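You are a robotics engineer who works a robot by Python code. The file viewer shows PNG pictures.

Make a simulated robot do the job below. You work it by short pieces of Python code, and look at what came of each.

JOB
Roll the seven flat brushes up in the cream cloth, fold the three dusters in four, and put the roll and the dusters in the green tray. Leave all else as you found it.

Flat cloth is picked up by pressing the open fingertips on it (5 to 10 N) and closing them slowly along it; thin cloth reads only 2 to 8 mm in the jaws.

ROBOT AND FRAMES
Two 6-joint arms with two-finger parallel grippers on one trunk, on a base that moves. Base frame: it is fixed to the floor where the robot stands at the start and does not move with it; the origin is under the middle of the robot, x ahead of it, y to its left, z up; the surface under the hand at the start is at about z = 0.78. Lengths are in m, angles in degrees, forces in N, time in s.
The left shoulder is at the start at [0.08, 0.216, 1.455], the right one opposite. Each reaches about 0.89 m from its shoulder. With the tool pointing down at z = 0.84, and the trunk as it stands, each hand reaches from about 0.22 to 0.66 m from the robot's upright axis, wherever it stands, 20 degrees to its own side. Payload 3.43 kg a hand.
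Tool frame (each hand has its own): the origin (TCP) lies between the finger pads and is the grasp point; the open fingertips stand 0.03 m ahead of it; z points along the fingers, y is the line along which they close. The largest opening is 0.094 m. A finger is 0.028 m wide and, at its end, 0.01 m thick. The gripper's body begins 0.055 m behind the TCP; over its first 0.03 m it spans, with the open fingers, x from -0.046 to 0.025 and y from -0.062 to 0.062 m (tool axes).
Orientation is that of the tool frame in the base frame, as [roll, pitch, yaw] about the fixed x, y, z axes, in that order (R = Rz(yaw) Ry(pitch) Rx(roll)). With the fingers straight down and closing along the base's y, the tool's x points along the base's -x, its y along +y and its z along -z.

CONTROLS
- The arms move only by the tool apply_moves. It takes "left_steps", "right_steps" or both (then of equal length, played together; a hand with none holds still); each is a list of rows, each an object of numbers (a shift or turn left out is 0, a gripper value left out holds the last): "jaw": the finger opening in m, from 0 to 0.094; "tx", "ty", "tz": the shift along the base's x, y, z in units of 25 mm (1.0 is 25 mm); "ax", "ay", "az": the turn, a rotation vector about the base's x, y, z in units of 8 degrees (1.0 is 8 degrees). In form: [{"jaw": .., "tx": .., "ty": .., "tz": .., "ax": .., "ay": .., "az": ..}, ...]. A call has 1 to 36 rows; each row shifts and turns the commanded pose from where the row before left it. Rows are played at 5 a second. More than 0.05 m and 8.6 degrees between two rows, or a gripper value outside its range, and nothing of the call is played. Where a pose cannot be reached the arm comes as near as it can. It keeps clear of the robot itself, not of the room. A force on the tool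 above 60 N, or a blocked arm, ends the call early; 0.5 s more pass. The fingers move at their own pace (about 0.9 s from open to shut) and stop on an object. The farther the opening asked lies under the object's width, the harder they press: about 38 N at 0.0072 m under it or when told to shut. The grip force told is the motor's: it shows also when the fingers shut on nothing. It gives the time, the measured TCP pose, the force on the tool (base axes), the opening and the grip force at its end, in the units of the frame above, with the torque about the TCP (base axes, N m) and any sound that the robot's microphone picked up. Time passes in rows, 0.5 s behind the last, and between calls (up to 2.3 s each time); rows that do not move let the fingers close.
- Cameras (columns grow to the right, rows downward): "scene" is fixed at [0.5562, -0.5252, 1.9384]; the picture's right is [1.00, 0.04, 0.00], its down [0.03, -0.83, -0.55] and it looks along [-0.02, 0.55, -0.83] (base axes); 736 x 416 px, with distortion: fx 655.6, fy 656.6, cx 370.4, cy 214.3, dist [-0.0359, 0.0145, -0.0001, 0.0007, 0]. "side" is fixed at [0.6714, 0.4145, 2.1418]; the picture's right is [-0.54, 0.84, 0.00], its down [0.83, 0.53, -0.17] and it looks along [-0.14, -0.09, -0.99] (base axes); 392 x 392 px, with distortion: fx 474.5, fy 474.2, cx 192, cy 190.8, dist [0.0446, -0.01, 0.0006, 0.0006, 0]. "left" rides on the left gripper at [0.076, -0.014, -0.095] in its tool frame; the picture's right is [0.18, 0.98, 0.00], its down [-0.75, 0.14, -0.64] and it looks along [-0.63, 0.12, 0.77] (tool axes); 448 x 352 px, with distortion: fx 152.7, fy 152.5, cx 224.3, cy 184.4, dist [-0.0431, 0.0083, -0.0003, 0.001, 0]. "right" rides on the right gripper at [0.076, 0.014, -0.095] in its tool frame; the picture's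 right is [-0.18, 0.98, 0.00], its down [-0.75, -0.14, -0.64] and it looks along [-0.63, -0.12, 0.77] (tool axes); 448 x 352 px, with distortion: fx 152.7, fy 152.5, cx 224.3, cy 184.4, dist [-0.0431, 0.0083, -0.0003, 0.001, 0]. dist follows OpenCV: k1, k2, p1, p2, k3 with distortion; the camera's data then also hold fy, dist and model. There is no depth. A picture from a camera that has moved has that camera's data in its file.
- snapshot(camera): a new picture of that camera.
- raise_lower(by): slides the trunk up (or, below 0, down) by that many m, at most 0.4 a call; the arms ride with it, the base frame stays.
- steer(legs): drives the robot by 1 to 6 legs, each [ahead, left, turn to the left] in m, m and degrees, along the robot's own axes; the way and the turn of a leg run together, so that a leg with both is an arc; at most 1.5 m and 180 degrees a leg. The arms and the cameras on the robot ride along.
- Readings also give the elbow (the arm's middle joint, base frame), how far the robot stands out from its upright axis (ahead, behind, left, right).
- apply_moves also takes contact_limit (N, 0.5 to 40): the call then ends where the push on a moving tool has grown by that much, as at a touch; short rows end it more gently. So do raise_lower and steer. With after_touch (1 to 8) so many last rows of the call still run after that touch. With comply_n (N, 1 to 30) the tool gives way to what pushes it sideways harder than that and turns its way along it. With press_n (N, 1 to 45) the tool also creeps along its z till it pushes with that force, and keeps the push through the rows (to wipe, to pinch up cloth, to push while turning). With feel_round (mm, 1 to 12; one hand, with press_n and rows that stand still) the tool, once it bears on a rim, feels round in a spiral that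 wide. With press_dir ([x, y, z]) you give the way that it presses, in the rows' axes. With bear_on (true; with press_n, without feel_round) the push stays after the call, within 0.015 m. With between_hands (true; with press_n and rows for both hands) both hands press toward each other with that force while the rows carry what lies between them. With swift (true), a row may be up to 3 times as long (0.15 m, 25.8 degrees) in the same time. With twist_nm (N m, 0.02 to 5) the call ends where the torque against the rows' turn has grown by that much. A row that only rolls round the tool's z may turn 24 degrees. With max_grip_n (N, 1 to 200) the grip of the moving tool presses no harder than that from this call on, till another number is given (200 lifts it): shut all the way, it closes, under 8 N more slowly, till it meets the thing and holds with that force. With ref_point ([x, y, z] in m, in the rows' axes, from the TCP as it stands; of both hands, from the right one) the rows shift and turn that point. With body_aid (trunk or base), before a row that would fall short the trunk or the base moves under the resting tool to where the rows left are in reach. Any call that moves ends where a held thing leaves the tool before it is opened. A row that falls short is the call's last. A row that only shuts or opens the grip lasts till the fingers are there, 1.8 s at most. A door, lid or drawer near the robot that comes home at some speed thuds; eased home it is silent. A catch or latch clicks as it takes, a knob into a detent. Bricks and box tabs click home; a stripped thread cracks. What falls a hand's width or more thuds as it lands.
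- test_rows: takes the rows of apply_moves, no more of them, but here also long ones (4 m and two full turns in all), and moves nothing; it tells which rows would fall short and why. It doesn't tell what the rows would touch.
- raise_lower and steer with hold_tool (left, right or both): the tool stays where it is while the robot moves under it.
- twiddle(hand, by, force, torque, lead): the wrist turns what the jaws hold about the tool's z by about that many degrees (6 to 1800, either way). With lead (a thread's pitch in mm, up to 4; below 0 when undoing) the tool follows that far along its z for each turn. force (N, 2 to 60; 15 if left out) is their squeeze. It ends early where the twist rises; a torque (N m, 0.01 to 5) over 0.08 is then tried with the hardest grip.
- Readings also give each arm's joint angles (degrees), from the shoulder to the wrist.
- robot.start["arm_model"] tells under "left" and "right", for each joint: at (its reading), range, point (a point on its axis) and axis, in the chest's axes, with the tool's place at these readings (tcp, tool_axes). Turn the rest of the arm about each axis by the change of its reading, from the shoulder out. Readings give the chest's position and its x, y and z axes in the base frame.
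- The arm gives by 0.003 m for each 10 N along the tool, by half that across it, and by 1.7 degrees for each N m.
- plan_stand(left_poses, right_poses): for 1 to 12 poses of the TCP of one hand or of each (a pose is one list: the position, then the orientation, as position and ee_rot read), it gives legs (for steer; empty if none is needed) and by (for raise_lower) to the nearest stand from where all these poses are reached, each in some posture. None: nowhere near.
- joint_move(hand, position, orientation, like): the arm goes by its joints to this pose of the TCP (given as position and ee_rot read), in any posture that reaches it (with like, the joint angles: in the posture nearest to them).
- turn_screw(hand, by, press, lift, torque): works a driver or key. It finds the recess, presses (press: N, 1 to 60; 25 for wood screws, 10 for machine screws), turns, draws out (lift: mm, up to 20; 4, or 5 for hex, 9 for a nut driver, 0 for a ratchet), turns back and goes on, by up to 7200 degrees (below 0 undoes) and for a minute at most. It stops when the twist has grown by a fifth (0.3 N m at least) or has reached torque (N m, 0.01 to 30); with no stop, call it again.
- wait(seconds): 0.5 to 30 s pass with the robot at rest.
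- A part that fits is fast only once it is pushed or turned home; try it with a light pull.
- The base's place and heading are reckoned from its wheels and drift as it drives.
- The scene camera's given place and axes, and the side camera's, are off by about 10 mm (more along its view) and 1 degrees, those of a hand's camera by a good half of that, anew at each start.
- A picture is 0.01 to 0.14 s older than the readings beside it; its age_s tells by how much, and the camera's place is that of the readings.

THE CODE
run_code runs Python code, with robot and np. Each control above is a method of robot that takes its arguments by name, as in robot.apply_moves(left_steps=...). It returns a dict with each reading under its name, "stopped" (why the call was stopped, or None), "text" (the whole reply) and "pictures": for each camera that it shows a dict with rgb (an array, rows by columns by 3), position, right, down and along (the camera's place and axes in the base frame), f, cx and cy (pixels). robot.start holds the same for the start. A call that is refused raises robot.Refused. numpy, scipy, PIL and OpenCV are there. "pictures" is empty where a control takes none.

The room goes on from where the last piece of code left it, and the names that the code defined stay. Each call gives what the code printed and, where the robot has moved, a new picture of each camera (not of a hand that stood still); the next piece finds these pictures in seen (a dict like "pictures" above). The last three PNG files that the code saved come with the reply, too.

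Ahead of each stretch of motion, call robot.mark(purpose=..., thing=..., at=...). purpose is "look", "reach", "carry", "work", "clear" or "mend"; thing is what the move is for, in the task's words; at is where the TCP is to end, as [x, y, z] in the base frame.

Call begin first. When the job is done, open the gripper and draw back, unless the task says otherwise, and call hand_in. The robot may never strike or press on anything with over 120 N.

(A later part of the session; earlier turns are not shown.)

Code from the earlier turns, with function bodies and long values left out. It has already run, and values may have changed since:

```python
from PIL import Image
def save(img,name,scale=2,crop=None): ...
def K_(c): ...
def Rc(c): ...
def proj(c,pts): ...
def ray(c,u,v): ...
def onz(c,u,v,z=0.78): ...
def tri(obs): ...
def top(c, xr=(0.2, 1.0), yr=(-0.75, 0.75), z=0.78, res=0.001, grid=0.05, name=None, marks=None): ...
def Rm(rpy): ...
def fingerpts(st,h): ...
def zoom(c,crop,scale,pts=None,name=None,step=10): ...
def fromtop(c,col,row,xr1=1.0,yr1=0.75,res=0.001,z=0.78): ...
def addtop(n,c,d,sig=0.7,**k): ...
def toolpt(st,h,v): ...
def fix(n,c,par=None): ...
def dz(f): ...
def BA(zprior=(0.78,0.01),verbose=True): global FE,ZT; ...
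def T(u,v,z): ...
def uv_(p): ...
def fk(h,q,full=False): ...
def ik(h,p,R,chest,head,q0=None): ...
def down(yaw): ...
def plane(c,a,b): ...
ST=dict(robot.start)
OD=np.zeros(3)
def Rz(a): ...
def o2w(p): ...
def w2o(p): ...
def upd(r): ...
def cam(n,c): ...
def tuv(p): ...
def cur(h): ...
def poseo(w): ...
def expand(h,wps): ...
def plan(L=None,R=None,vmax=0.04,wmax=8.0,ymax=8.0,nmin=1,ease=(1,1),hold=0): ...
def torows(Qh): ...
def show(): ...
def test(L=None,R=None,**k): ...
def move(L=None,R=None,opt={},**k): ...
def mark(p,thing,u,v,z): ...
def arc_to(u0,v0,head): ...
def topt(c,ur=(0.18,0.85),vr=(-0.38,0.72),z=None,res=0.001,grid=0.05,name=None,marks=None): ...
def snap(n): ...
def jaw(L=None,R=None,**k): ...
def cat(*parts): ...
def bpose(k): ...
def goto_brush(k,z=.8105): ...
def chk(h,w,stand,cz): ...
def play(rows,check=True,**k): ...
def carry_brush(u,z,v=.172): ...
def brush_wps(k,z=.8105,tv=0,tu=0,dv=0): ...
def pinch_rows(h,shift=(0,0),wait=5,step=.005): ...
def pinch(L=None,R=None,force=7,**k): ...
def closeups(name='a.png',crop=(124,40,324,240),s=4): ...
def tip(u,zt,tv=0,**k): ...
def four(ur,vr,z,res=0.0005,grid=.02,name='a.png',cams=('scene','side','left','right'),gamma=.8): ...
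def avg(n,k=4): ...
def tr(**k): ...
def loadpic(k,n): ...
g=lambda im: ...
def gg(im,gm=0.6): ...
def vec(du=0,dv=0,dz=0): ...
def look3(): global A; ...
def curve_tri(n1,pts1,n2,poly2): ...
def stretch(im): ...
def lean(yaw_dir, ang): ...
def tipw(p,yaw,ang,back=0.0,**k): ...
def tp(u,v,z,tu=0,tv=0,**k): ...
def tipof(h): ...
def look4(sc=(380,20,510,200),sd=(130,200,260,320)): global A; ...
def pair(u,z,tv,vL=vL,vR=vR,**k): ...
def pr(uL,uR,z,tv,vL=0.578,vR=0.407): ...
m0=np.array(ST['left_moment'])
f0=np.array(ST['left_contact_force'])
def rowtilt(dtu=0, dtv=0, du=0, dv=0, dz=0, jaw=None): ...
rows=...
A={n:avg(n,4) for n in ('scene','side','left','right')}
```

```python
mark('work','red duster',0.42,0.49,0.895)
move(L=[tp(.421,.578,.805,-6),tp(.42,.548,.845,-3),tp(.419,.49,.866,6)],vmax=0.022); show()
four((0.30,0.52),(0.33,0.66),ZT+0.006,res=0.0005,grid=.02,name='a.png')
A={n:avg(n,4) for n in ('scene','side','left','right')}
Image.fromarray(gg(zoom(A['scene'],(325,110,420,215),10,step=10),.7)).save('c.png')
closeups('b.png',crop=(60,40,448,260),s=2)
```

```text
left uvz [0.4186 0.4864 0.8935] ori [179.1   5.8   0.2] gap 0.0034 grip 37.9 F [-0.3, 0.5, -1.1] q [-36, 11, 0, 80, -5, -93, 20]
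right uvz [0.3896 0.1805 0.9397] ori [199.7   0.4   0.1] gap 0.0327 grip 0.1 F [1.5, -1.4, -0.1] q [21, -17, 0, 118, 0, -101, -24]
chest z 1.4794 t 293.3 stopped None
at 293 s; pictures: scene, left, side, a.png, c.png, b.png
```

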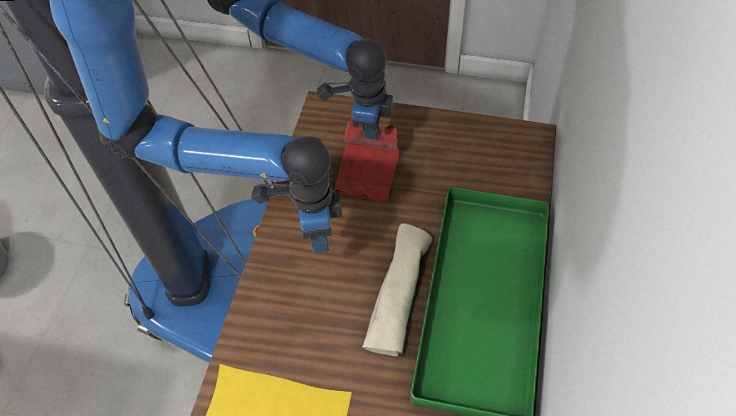

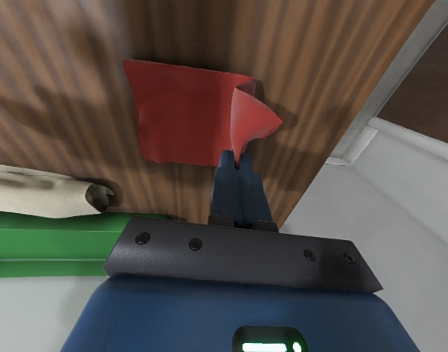

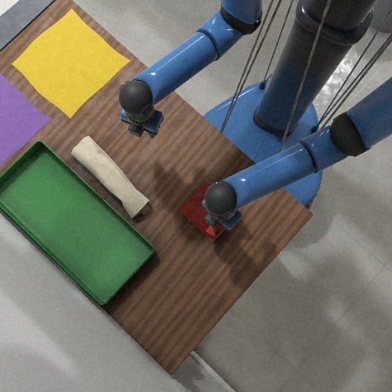

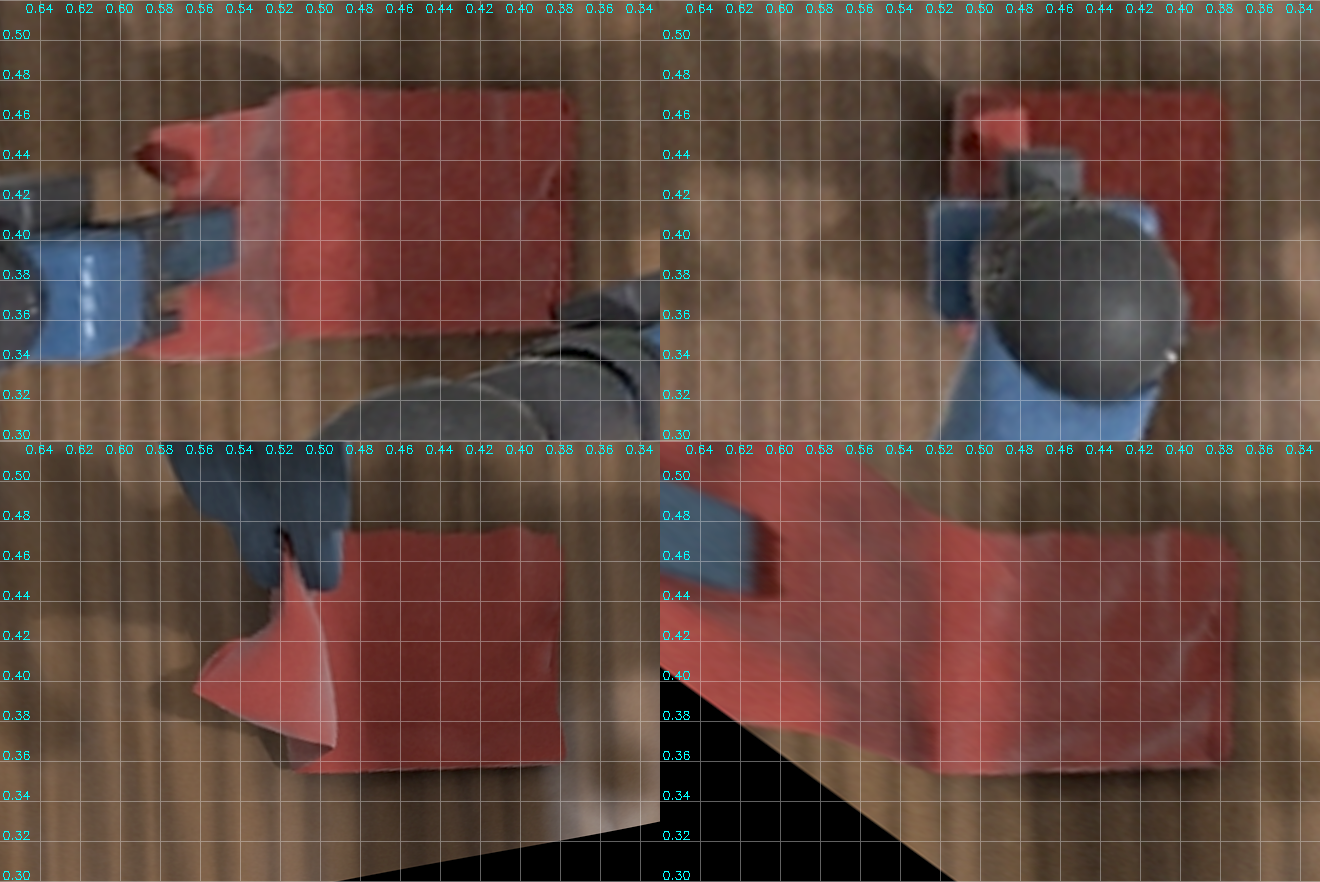

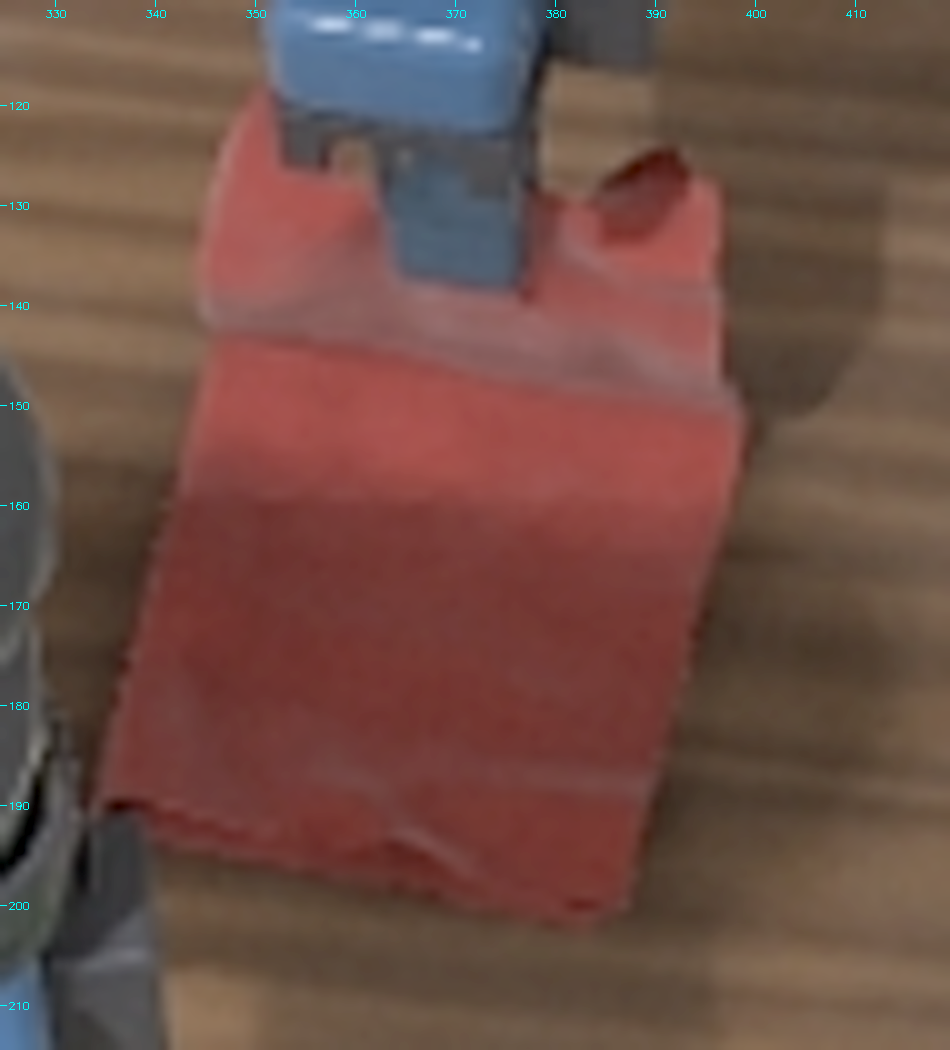

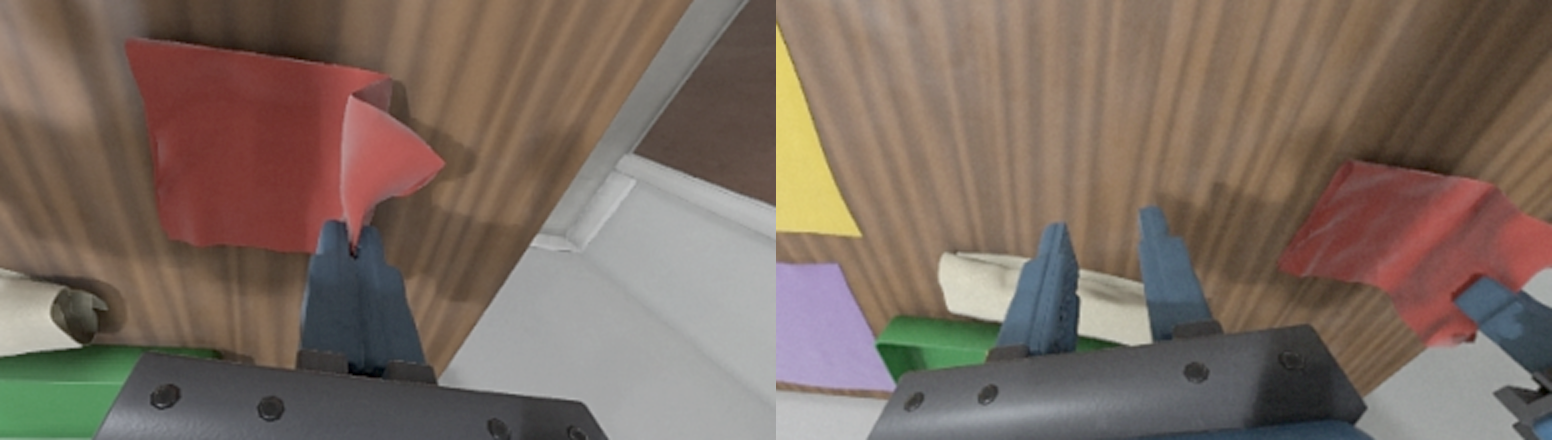

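```python
mark('work','red duster',0.417,0.405,0.826)
move(L=[tp(.418,.455,.851,13),tp(.417,.427,.823,18),tp(.417,.415,.799,20)],vmax=0.02); show()
four((0.30,0.52),(0.33,0.56),ZT+0.012,res=0.0004,grid=.02,name='a.png')
closeups('b.png',crop=(60,40,448,260),s=2)
```

```text
left uvz [0.4169 0.4052 0.8272] ori [179.3  20.    0.4] gap 0.0034 grip 38.3 F [0.8, 0.1, 0.1] q [-51, 28, 0, 39, -16, -80, 39]
right uvz [0.3899 0.1804 0.9395] ori [199.7   0.4   0.1] gap 0.0327 grip 0.1 F [1.5, -1.5, -0.1] q [21, -17, 0, 118, 0, -101, -24]
chest z 1.4794 t 295.1 stopped None
at 295 s; pictures: scene, left, side, a.png, b.png
```

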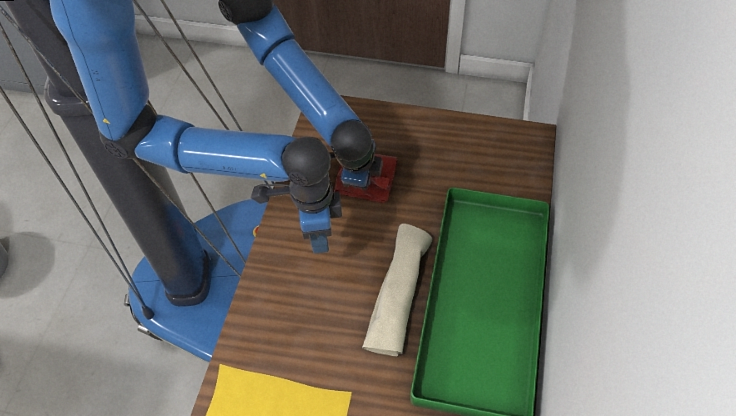

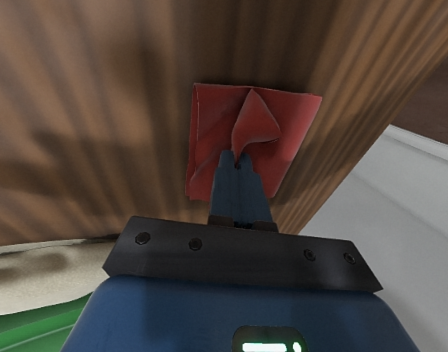

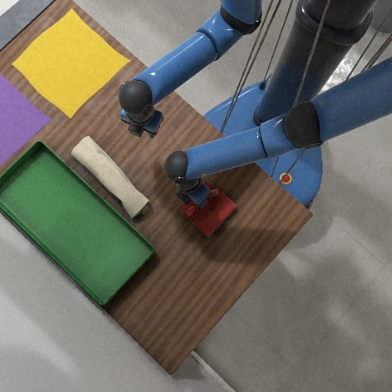

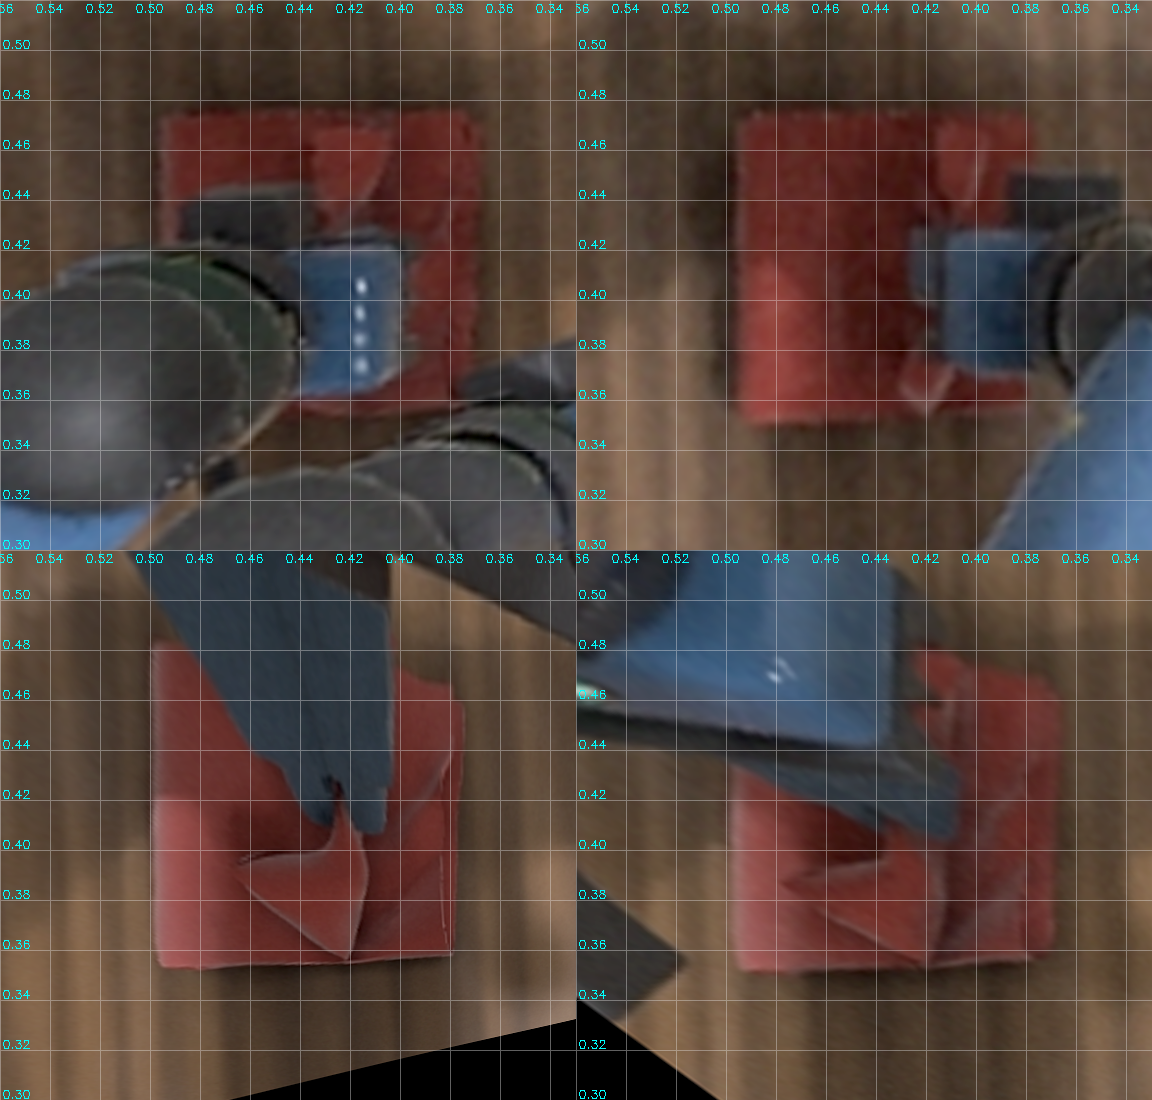

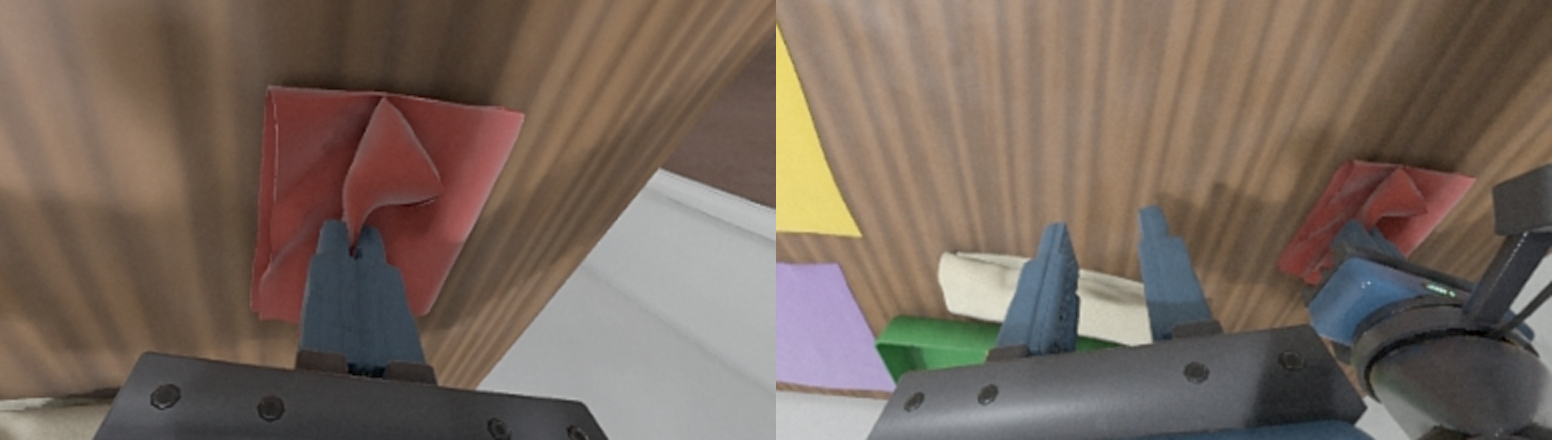

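```python
mark('clear','red duster',0.417,0.40,0.84)
rows,Q=plan(L=[tp(.417,.412,.806,16,jaw=0.06)],vmax=0.02,nmin=4,hold=1)
play(rows); show()
four((0.30,0.52),(0.33,0.56),ZT+0.012,res=0.0004,grid=.02,name='a.png')
closeups('b.png',crop=(140,60,448,260),s=3)
```

```text
left uvz [0.4172 0.4035 0.8343] ori [179.3  16.3  -0.4] gap 0.0597 grip 0.0 F [-0.3, -0.5, -1.0] q [-50, 25, 0, 47, -14, -81, 37]
right uvz [0.3898 0.1804 0.9395] ori [199.7   0.4   0.1] gap 0.0327 grip 0.1 F [1.5, -1.4, 0.0] q [21, -17, 0, 118, 0, -101, -24]
chest z 1.4794 t 296.3 stopped None
at 296 s; pictures: scene, left, side, a.png, b.png
```

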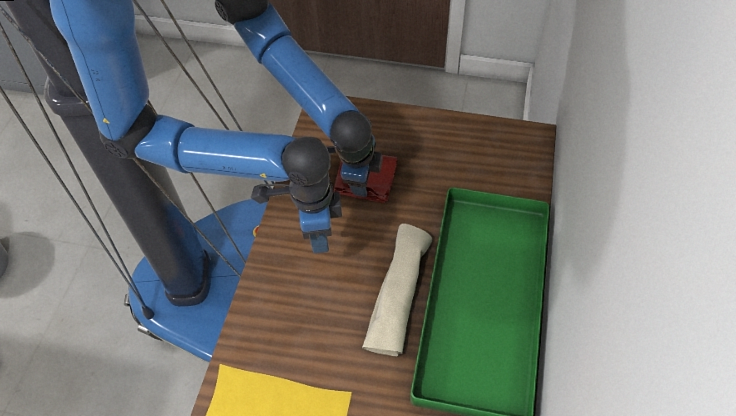

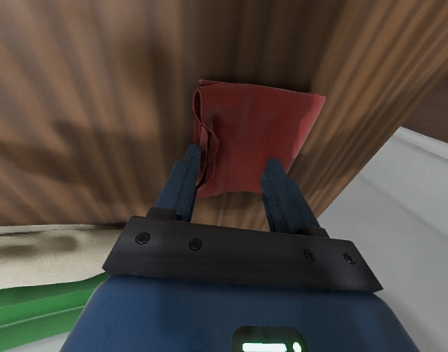

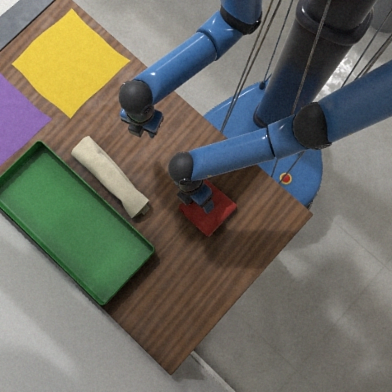

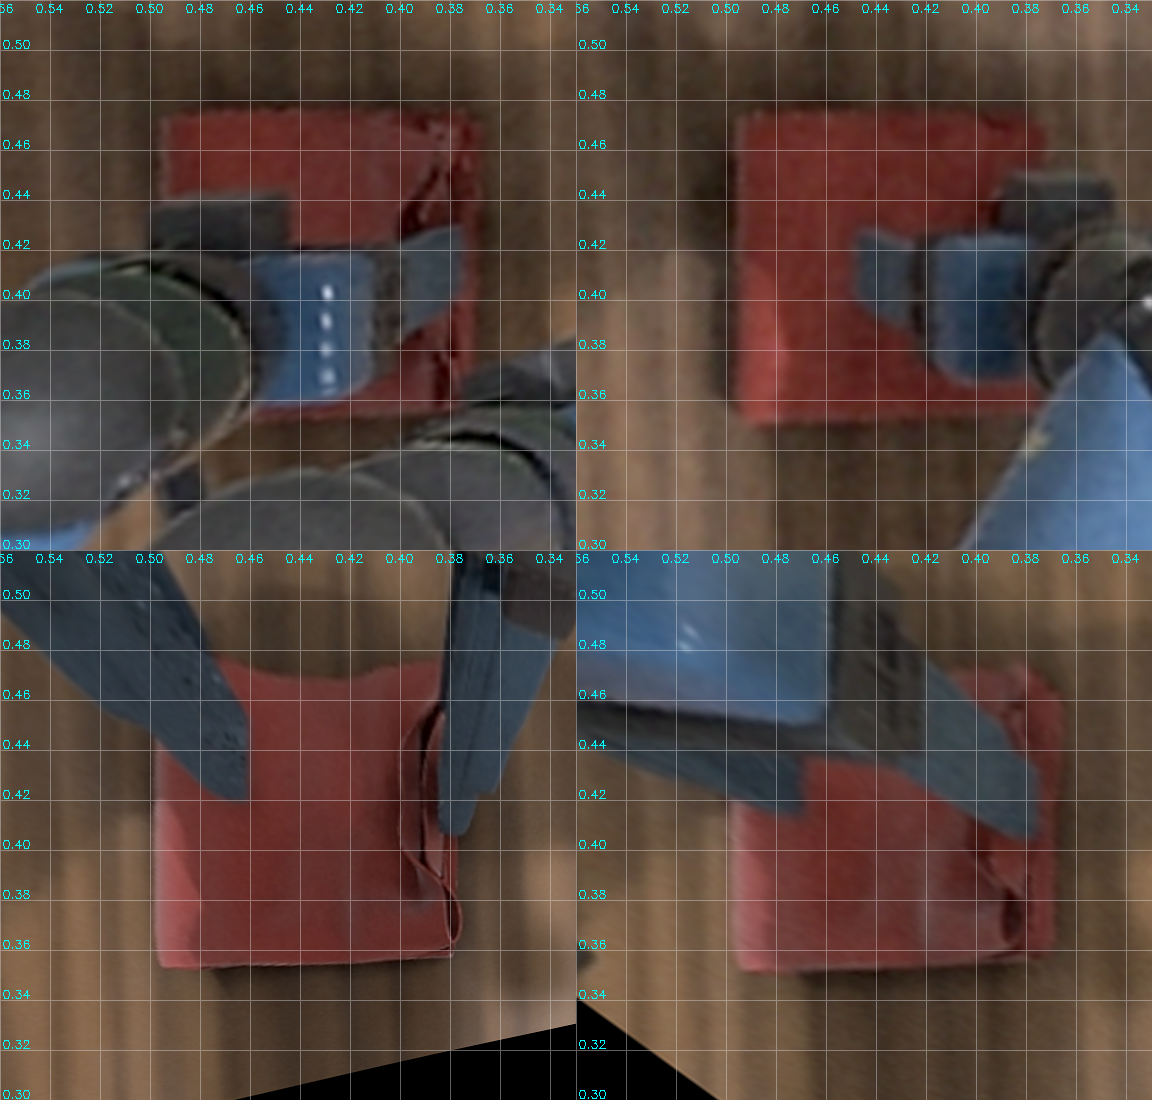

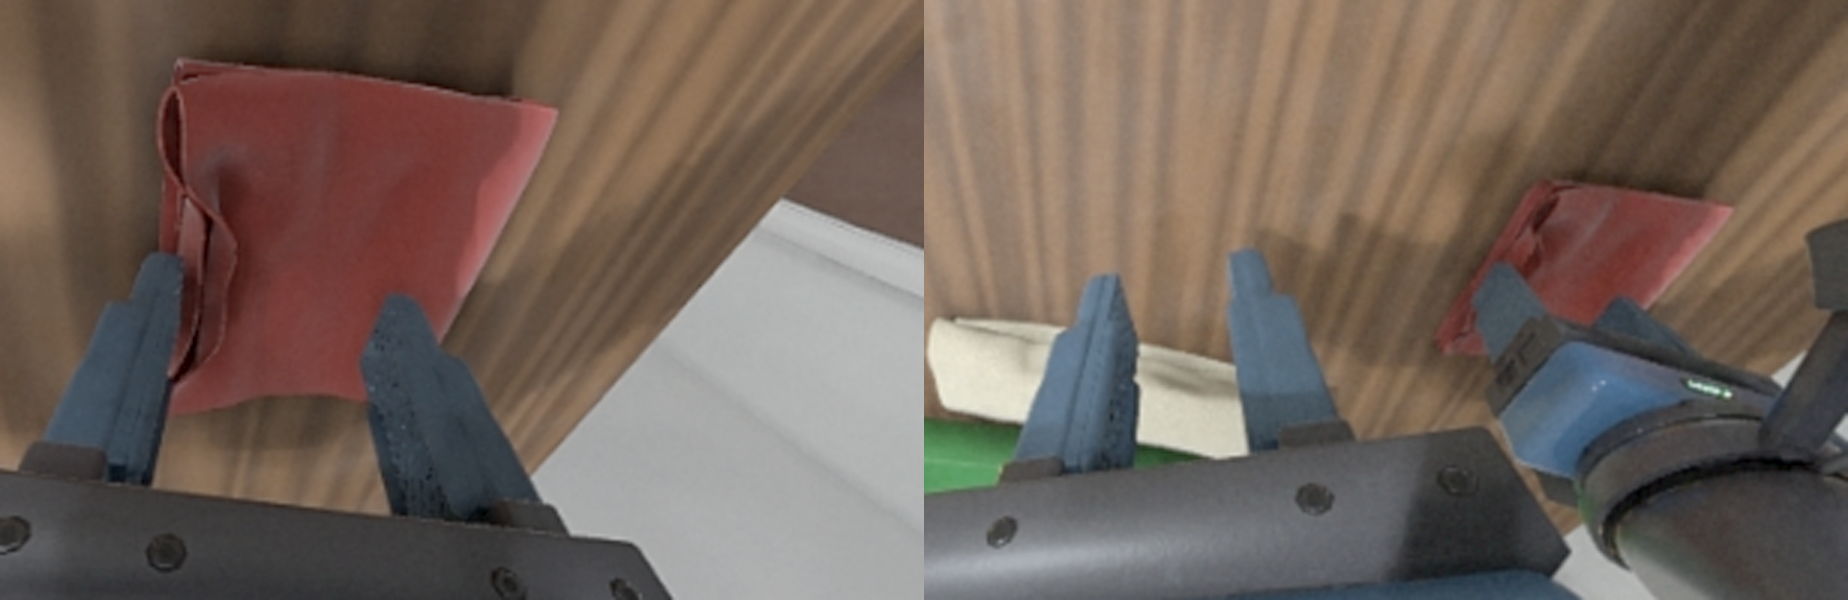

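```python
stand=(-0.03,-0.12,-14)
for cz in (1.40,1.43):
  print('chest',cz)
  for nm,h,w in (('Y pinch','left',(0.267,-0.06,0.812,90,0,0)),('Y pinch','right',(0.267,-0.277,0.812,270,0,0)),
    ('Y above','left',(0.267,-0.06,0.88,90,0,0)),('Y above','right',(0.267,-0.277,0.88,270,0,0)),
    ('Y apex','left',(0.35,-0.06,0.895,90,0,5)),('Y apex','right',(0.35,-0.277,0.895,270,0,5)),
    ('Y end','left',(0.45,-0.06,0.824,90,0,17)),('Y end','right',(0.45,-0.277,0.824,270,0,17)),
    ('Y2 end','left',(0.42,-0.04,0.826,180,20,0)),('Y2 drag','left',(0.42,0.15,0.83,180,0,0)),
    ('P pinch','left',(0.558,-0.10,0.812,90,0,0)),('P pinch','right',(0.558,-0.312,0.812,270,0,0)),
    ('P2 scoop','right',(0.42,-0.31,0.812,180,0,0)),('P2 end','right',(0.42,-0.11,0.826,180,-20,0))):
    print('  ',nm,h,chk(h,w,stand,cz))
print(OD, ST['robot x, y, heading'])
Image.fromarray(gg(zoom(avg('side'),(0,0,200,200),5,step=20),.8)).save('a.png')
```

```text
chest 1.4
   Y pinch left ([-32, -16, 0, 109, 0, -92, -54], 0.0, 0.294)
   Y pinch right ([-19, -18, 0, 110, 0, -92, -75], 0.0, 0.277)
   Y above left ([-32, -16, 0, 121, 0, -104, -54], 0.0, 0.294)
   Y above right ([-19, -18, 0, 122, 0, -104, -75], 0.0, 0.277)
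   Y apex left ([-22, -2, 0, 110, 2, -112, -63], 0.0, 0.311)
   Y apex right ([-15, -2, 0, 110, 1, -113, -79], 0.0, 0.314)
   Y end left ([-15, 19, 0, 68, 6, -104, -71], 0.0, 0.398)
   Y end right ([-12, 21, 0, 66, 2, -104, -82], 0.0, 0.413)
   Y2 end left ([-25, 8, 0, 83, -18, -101, 27], 0.0, 0.34)
   Y2 drag left ([14, 1, 0, 95, 0, -96, -10], 0.0, 0.338)
   P pinch left ([-17, 32, 0, 47, 0, -79, -69], 0.0, 0.449)
   P pinch right ([-7, 31, 0, 49, 0, -80, -87], 0.0, 0.467)
   P2 scoop right ([-9, 5, 0, 87, 0, -92, 5], 0.0, 0.345)
   P2 end right ([-42, 23, 0, 62, -16, -98, 38], 0.0, 0.354)
chest 1.43
   Y pinch left ([-32, -16, 0, 103, 0, -87, -54], 0.0, 0.294)
   Y pinch right ([-19, -17, 0, 104, 0, -86, -75], 0.0, 0.278)
   Y above left ([-32, -17, 0, 115, 0, -99, -54], 0.0, 0.294)
   Y above right ([-19, -18, 0, 117, 0, -99, -75], 0.0, 0.277)
   Y apex left ([-22, -3, 0, 105, 2, -107, -63], 0.0, 0.308)
   Y apex right ([-15, -2, 0, 105, 1, -107, -79], 0.0, 0.314)
   Y end left ([-15, 20, 0, 61, 5, -98, -71], 0.0, 0.403)
   Y end right ([-12, 22, 0, 58, 2, -97, -82], 0.0, 0.417)
   Y2 end left ([-25, 9, 0, 77, -17, -96, 29], 0.0, 0.343)
   Y2 drag left ([14, 1, 0, 90, 0, -91, -10], 0.0, 0.338)
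   P pinch left ([-17, 36, 0, 35, 0, -71, -69], 0.0, 0.465)
   P pinch right ([-7, 34, 0, 38, 0, -72, -87], 0.0, 0.479)
   P2 scoop right ([-9, 6, 0, 81, 0, -87, 5], 0.0, 0.349)
   P2 end right ([-42, 25, 0, 54, -16, -91, 39], 0.0, 0.36)
[ 0.00344021 -0.00021758  0.3       ] [0.071, 0.3785, 6.0]
at 296 s; pictures: a.png
```

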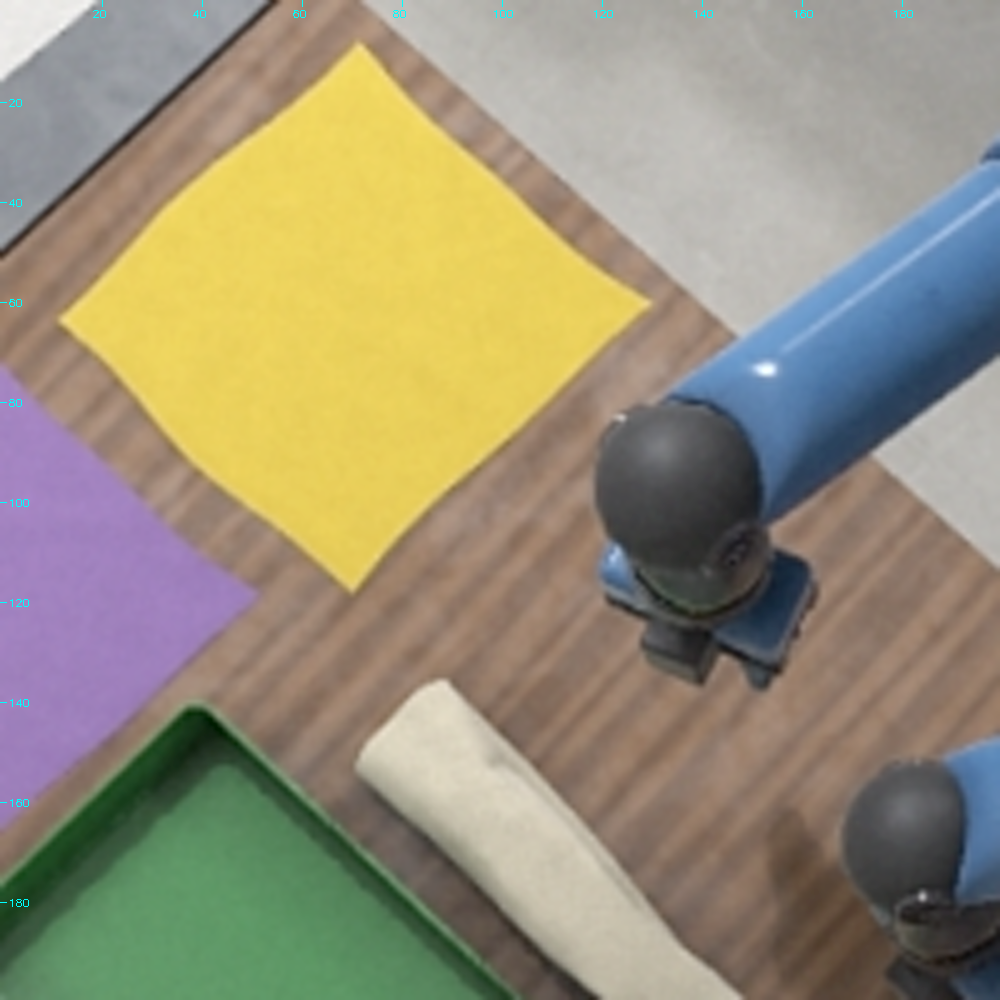

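```python
mark('clear','red duster',0.275,0.538,0.93)
L=[tp(.417,.401,.828,13),tp(.40,.42,.872,5,yaw=165),dict(u=0.275,v=0.54,z=0.93,tu=0,tv=0,yaw=110,jaw=0.032)]
R=[dict(yaw=212),dict(u=0.375,v=0.21,yaw=235),dict(u=0.345,v=0.335,z=0.93,tu=0,tv=0,yaw=290,jaw=0.032)]
move(L,R); show()
four((0.30,0.52),(0.33,0.56),ZT+0.012,res=0.0004,grid=.02,name='a.png')
A={n:avg(n,4) for n in ('scene','side','left','right')}
Image.fromarray(gg(zoom(A['scene'],(325,140,420,215),10,step=10),.7)).save('c.png')
closeups('b.png',crop=(60,40,448,260),s=2)
```

```text
left uvz [0.275  0.5403 0.9299] ori [110.    0.1   0.5] gap 0.0312 grip 0.2 F [-0.3, -2.1, -0.3] q [-32, -15, 0, 114, 0, -100, -54]
right uvz [0.3446 0.3353 0.9301] ori [290.1  -0.    0.1] gap 0.0327 grip 0.1 F [1.0, 0.3, 1.5] q [-18, -18, 0, 117, 0, -99, -76]
chest z 1.4794 t 299.8 stopped None
at 300 s; pictures: scene, right, left, side, a.png, c.png, b.png
```

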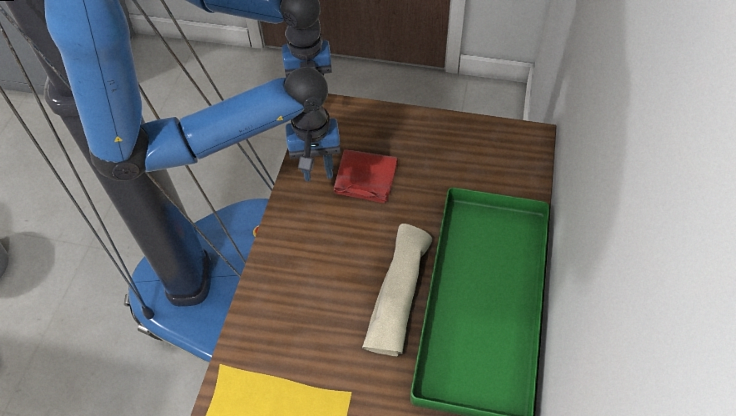

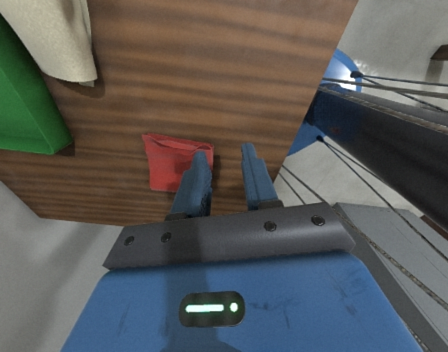

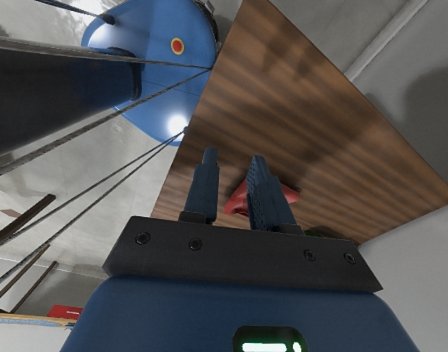

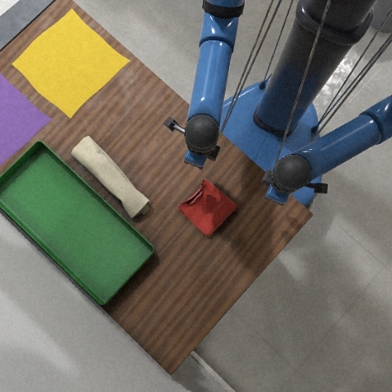

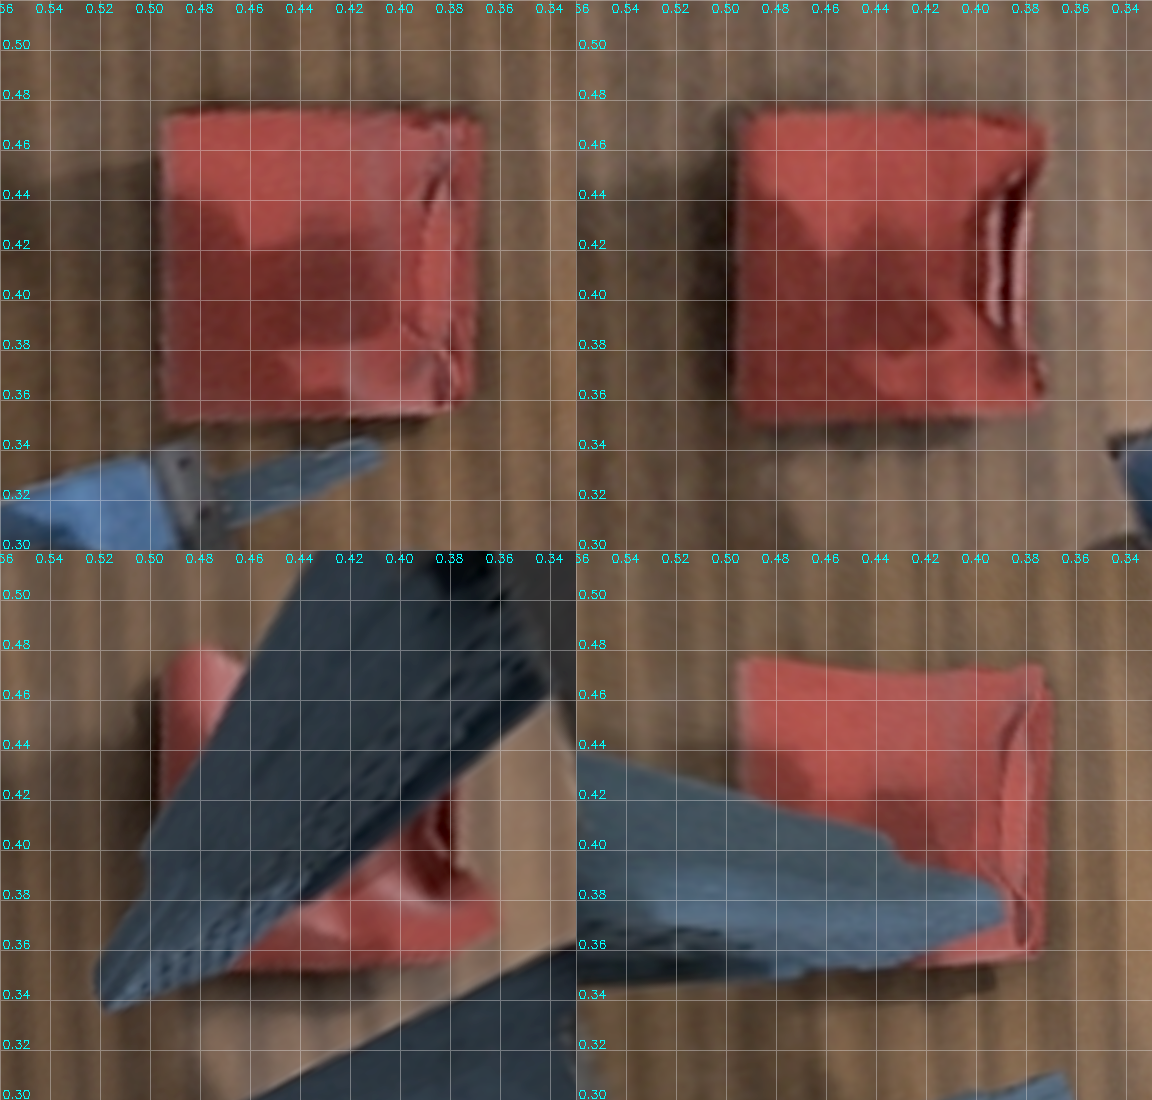

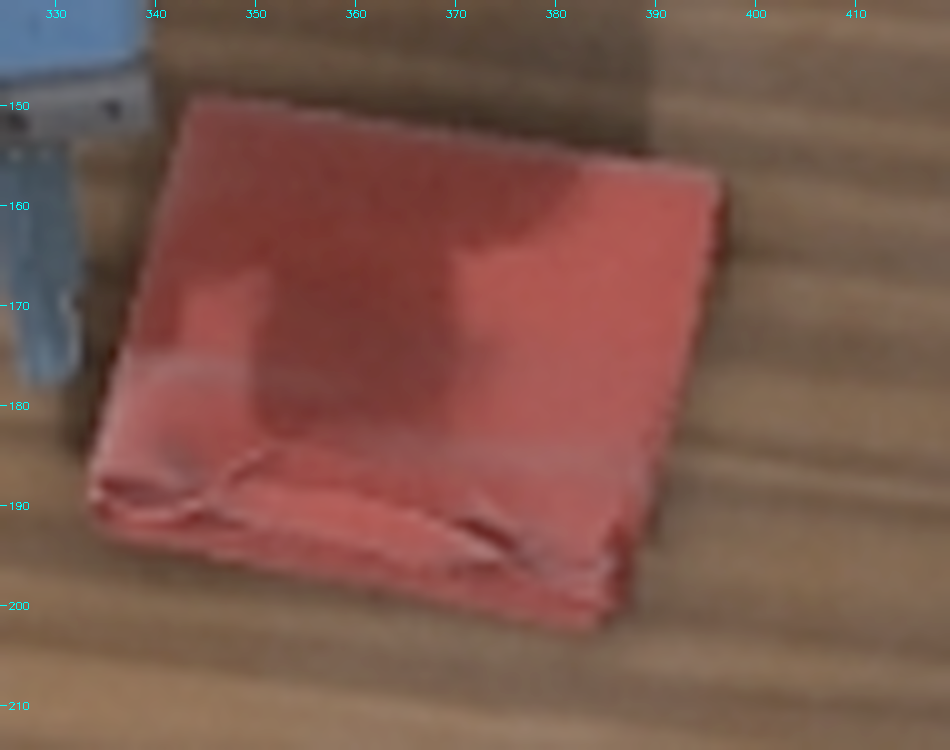

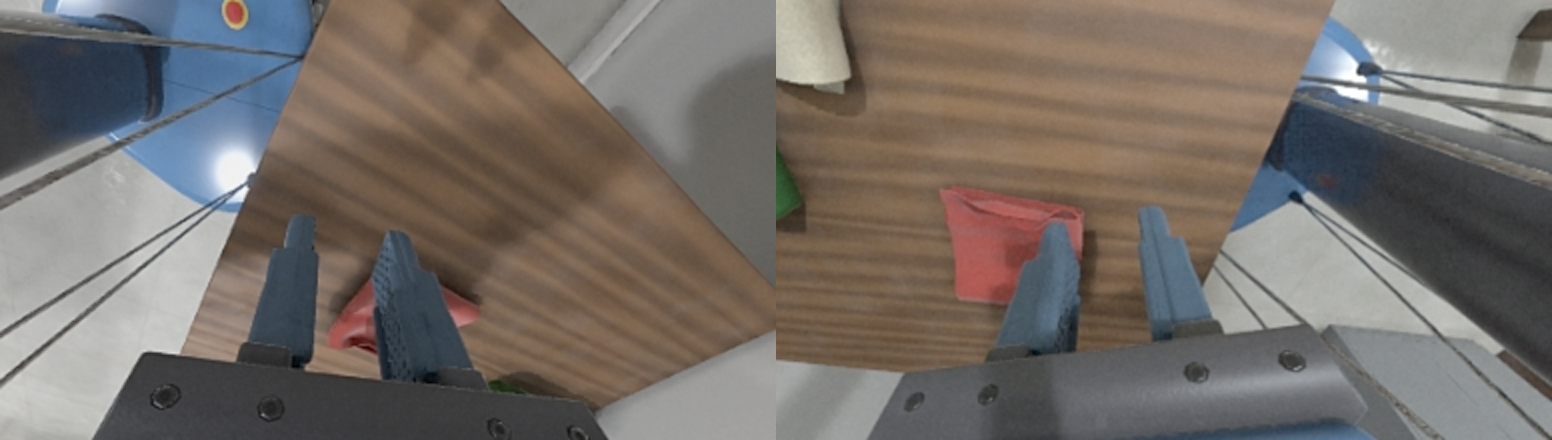

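```python
mark('reach','yellow duster',0.275,-0.06,0.88)
legs=arc_to(-0.03,-0.12,-14); print(legs)
r=upd(robot.steer(legs=legs)); print(r['text'][:300]); show()
four((0.20,0.56),(-0.36,0.02),ZT+0.002,res=0.0006,grid=.02,name='a.png')
Image.fromarray(np.hstack([snap(h)['rgb'] for h in('left','right')])).resize((1792,704)).save('b.png')
```

```text
[[-0.09003021590658229, -0.5012730402680301, -20.3]]
clock: 303.8
left_position: [0.2532, -0.1178, 0.9303]
left_ee_rot: [-179.6, -0.2, 79.1]
left_contact_force: [-0.7, -1.1, 0.2]
left_moment: [0.08, -0.23, -0.04]
left_finger_gap: 0.0312
left_gripper_force: 0.0
left_joint angles: [-32.3, -14.7, 0.0, 114.2, 0.0, -100.0, -53.7]
left_elbow: [0.037, 0.114,
left uvz [ 0.2736 -0.0702  0.9303] ori [89.4  0.2  0.4] gap 0.0312 grip 0.0 F [-0.7, -1.1, 0.2] q [-32, -15, 0, 114, 0, -100, -54]
right uvz [ 0.2666 -0.2869  0.9302] ori [269.5   0.    0.1] gap 0.0327 grip 0.1 F [2.0, -0.9, 1.1] q [-18, -18, 0, 117, 0, -99, -76]
chest z 1.4794 t 303.8 stopped None
at 304 s; pictures: scene, right, left, side, a.png, b.png
```

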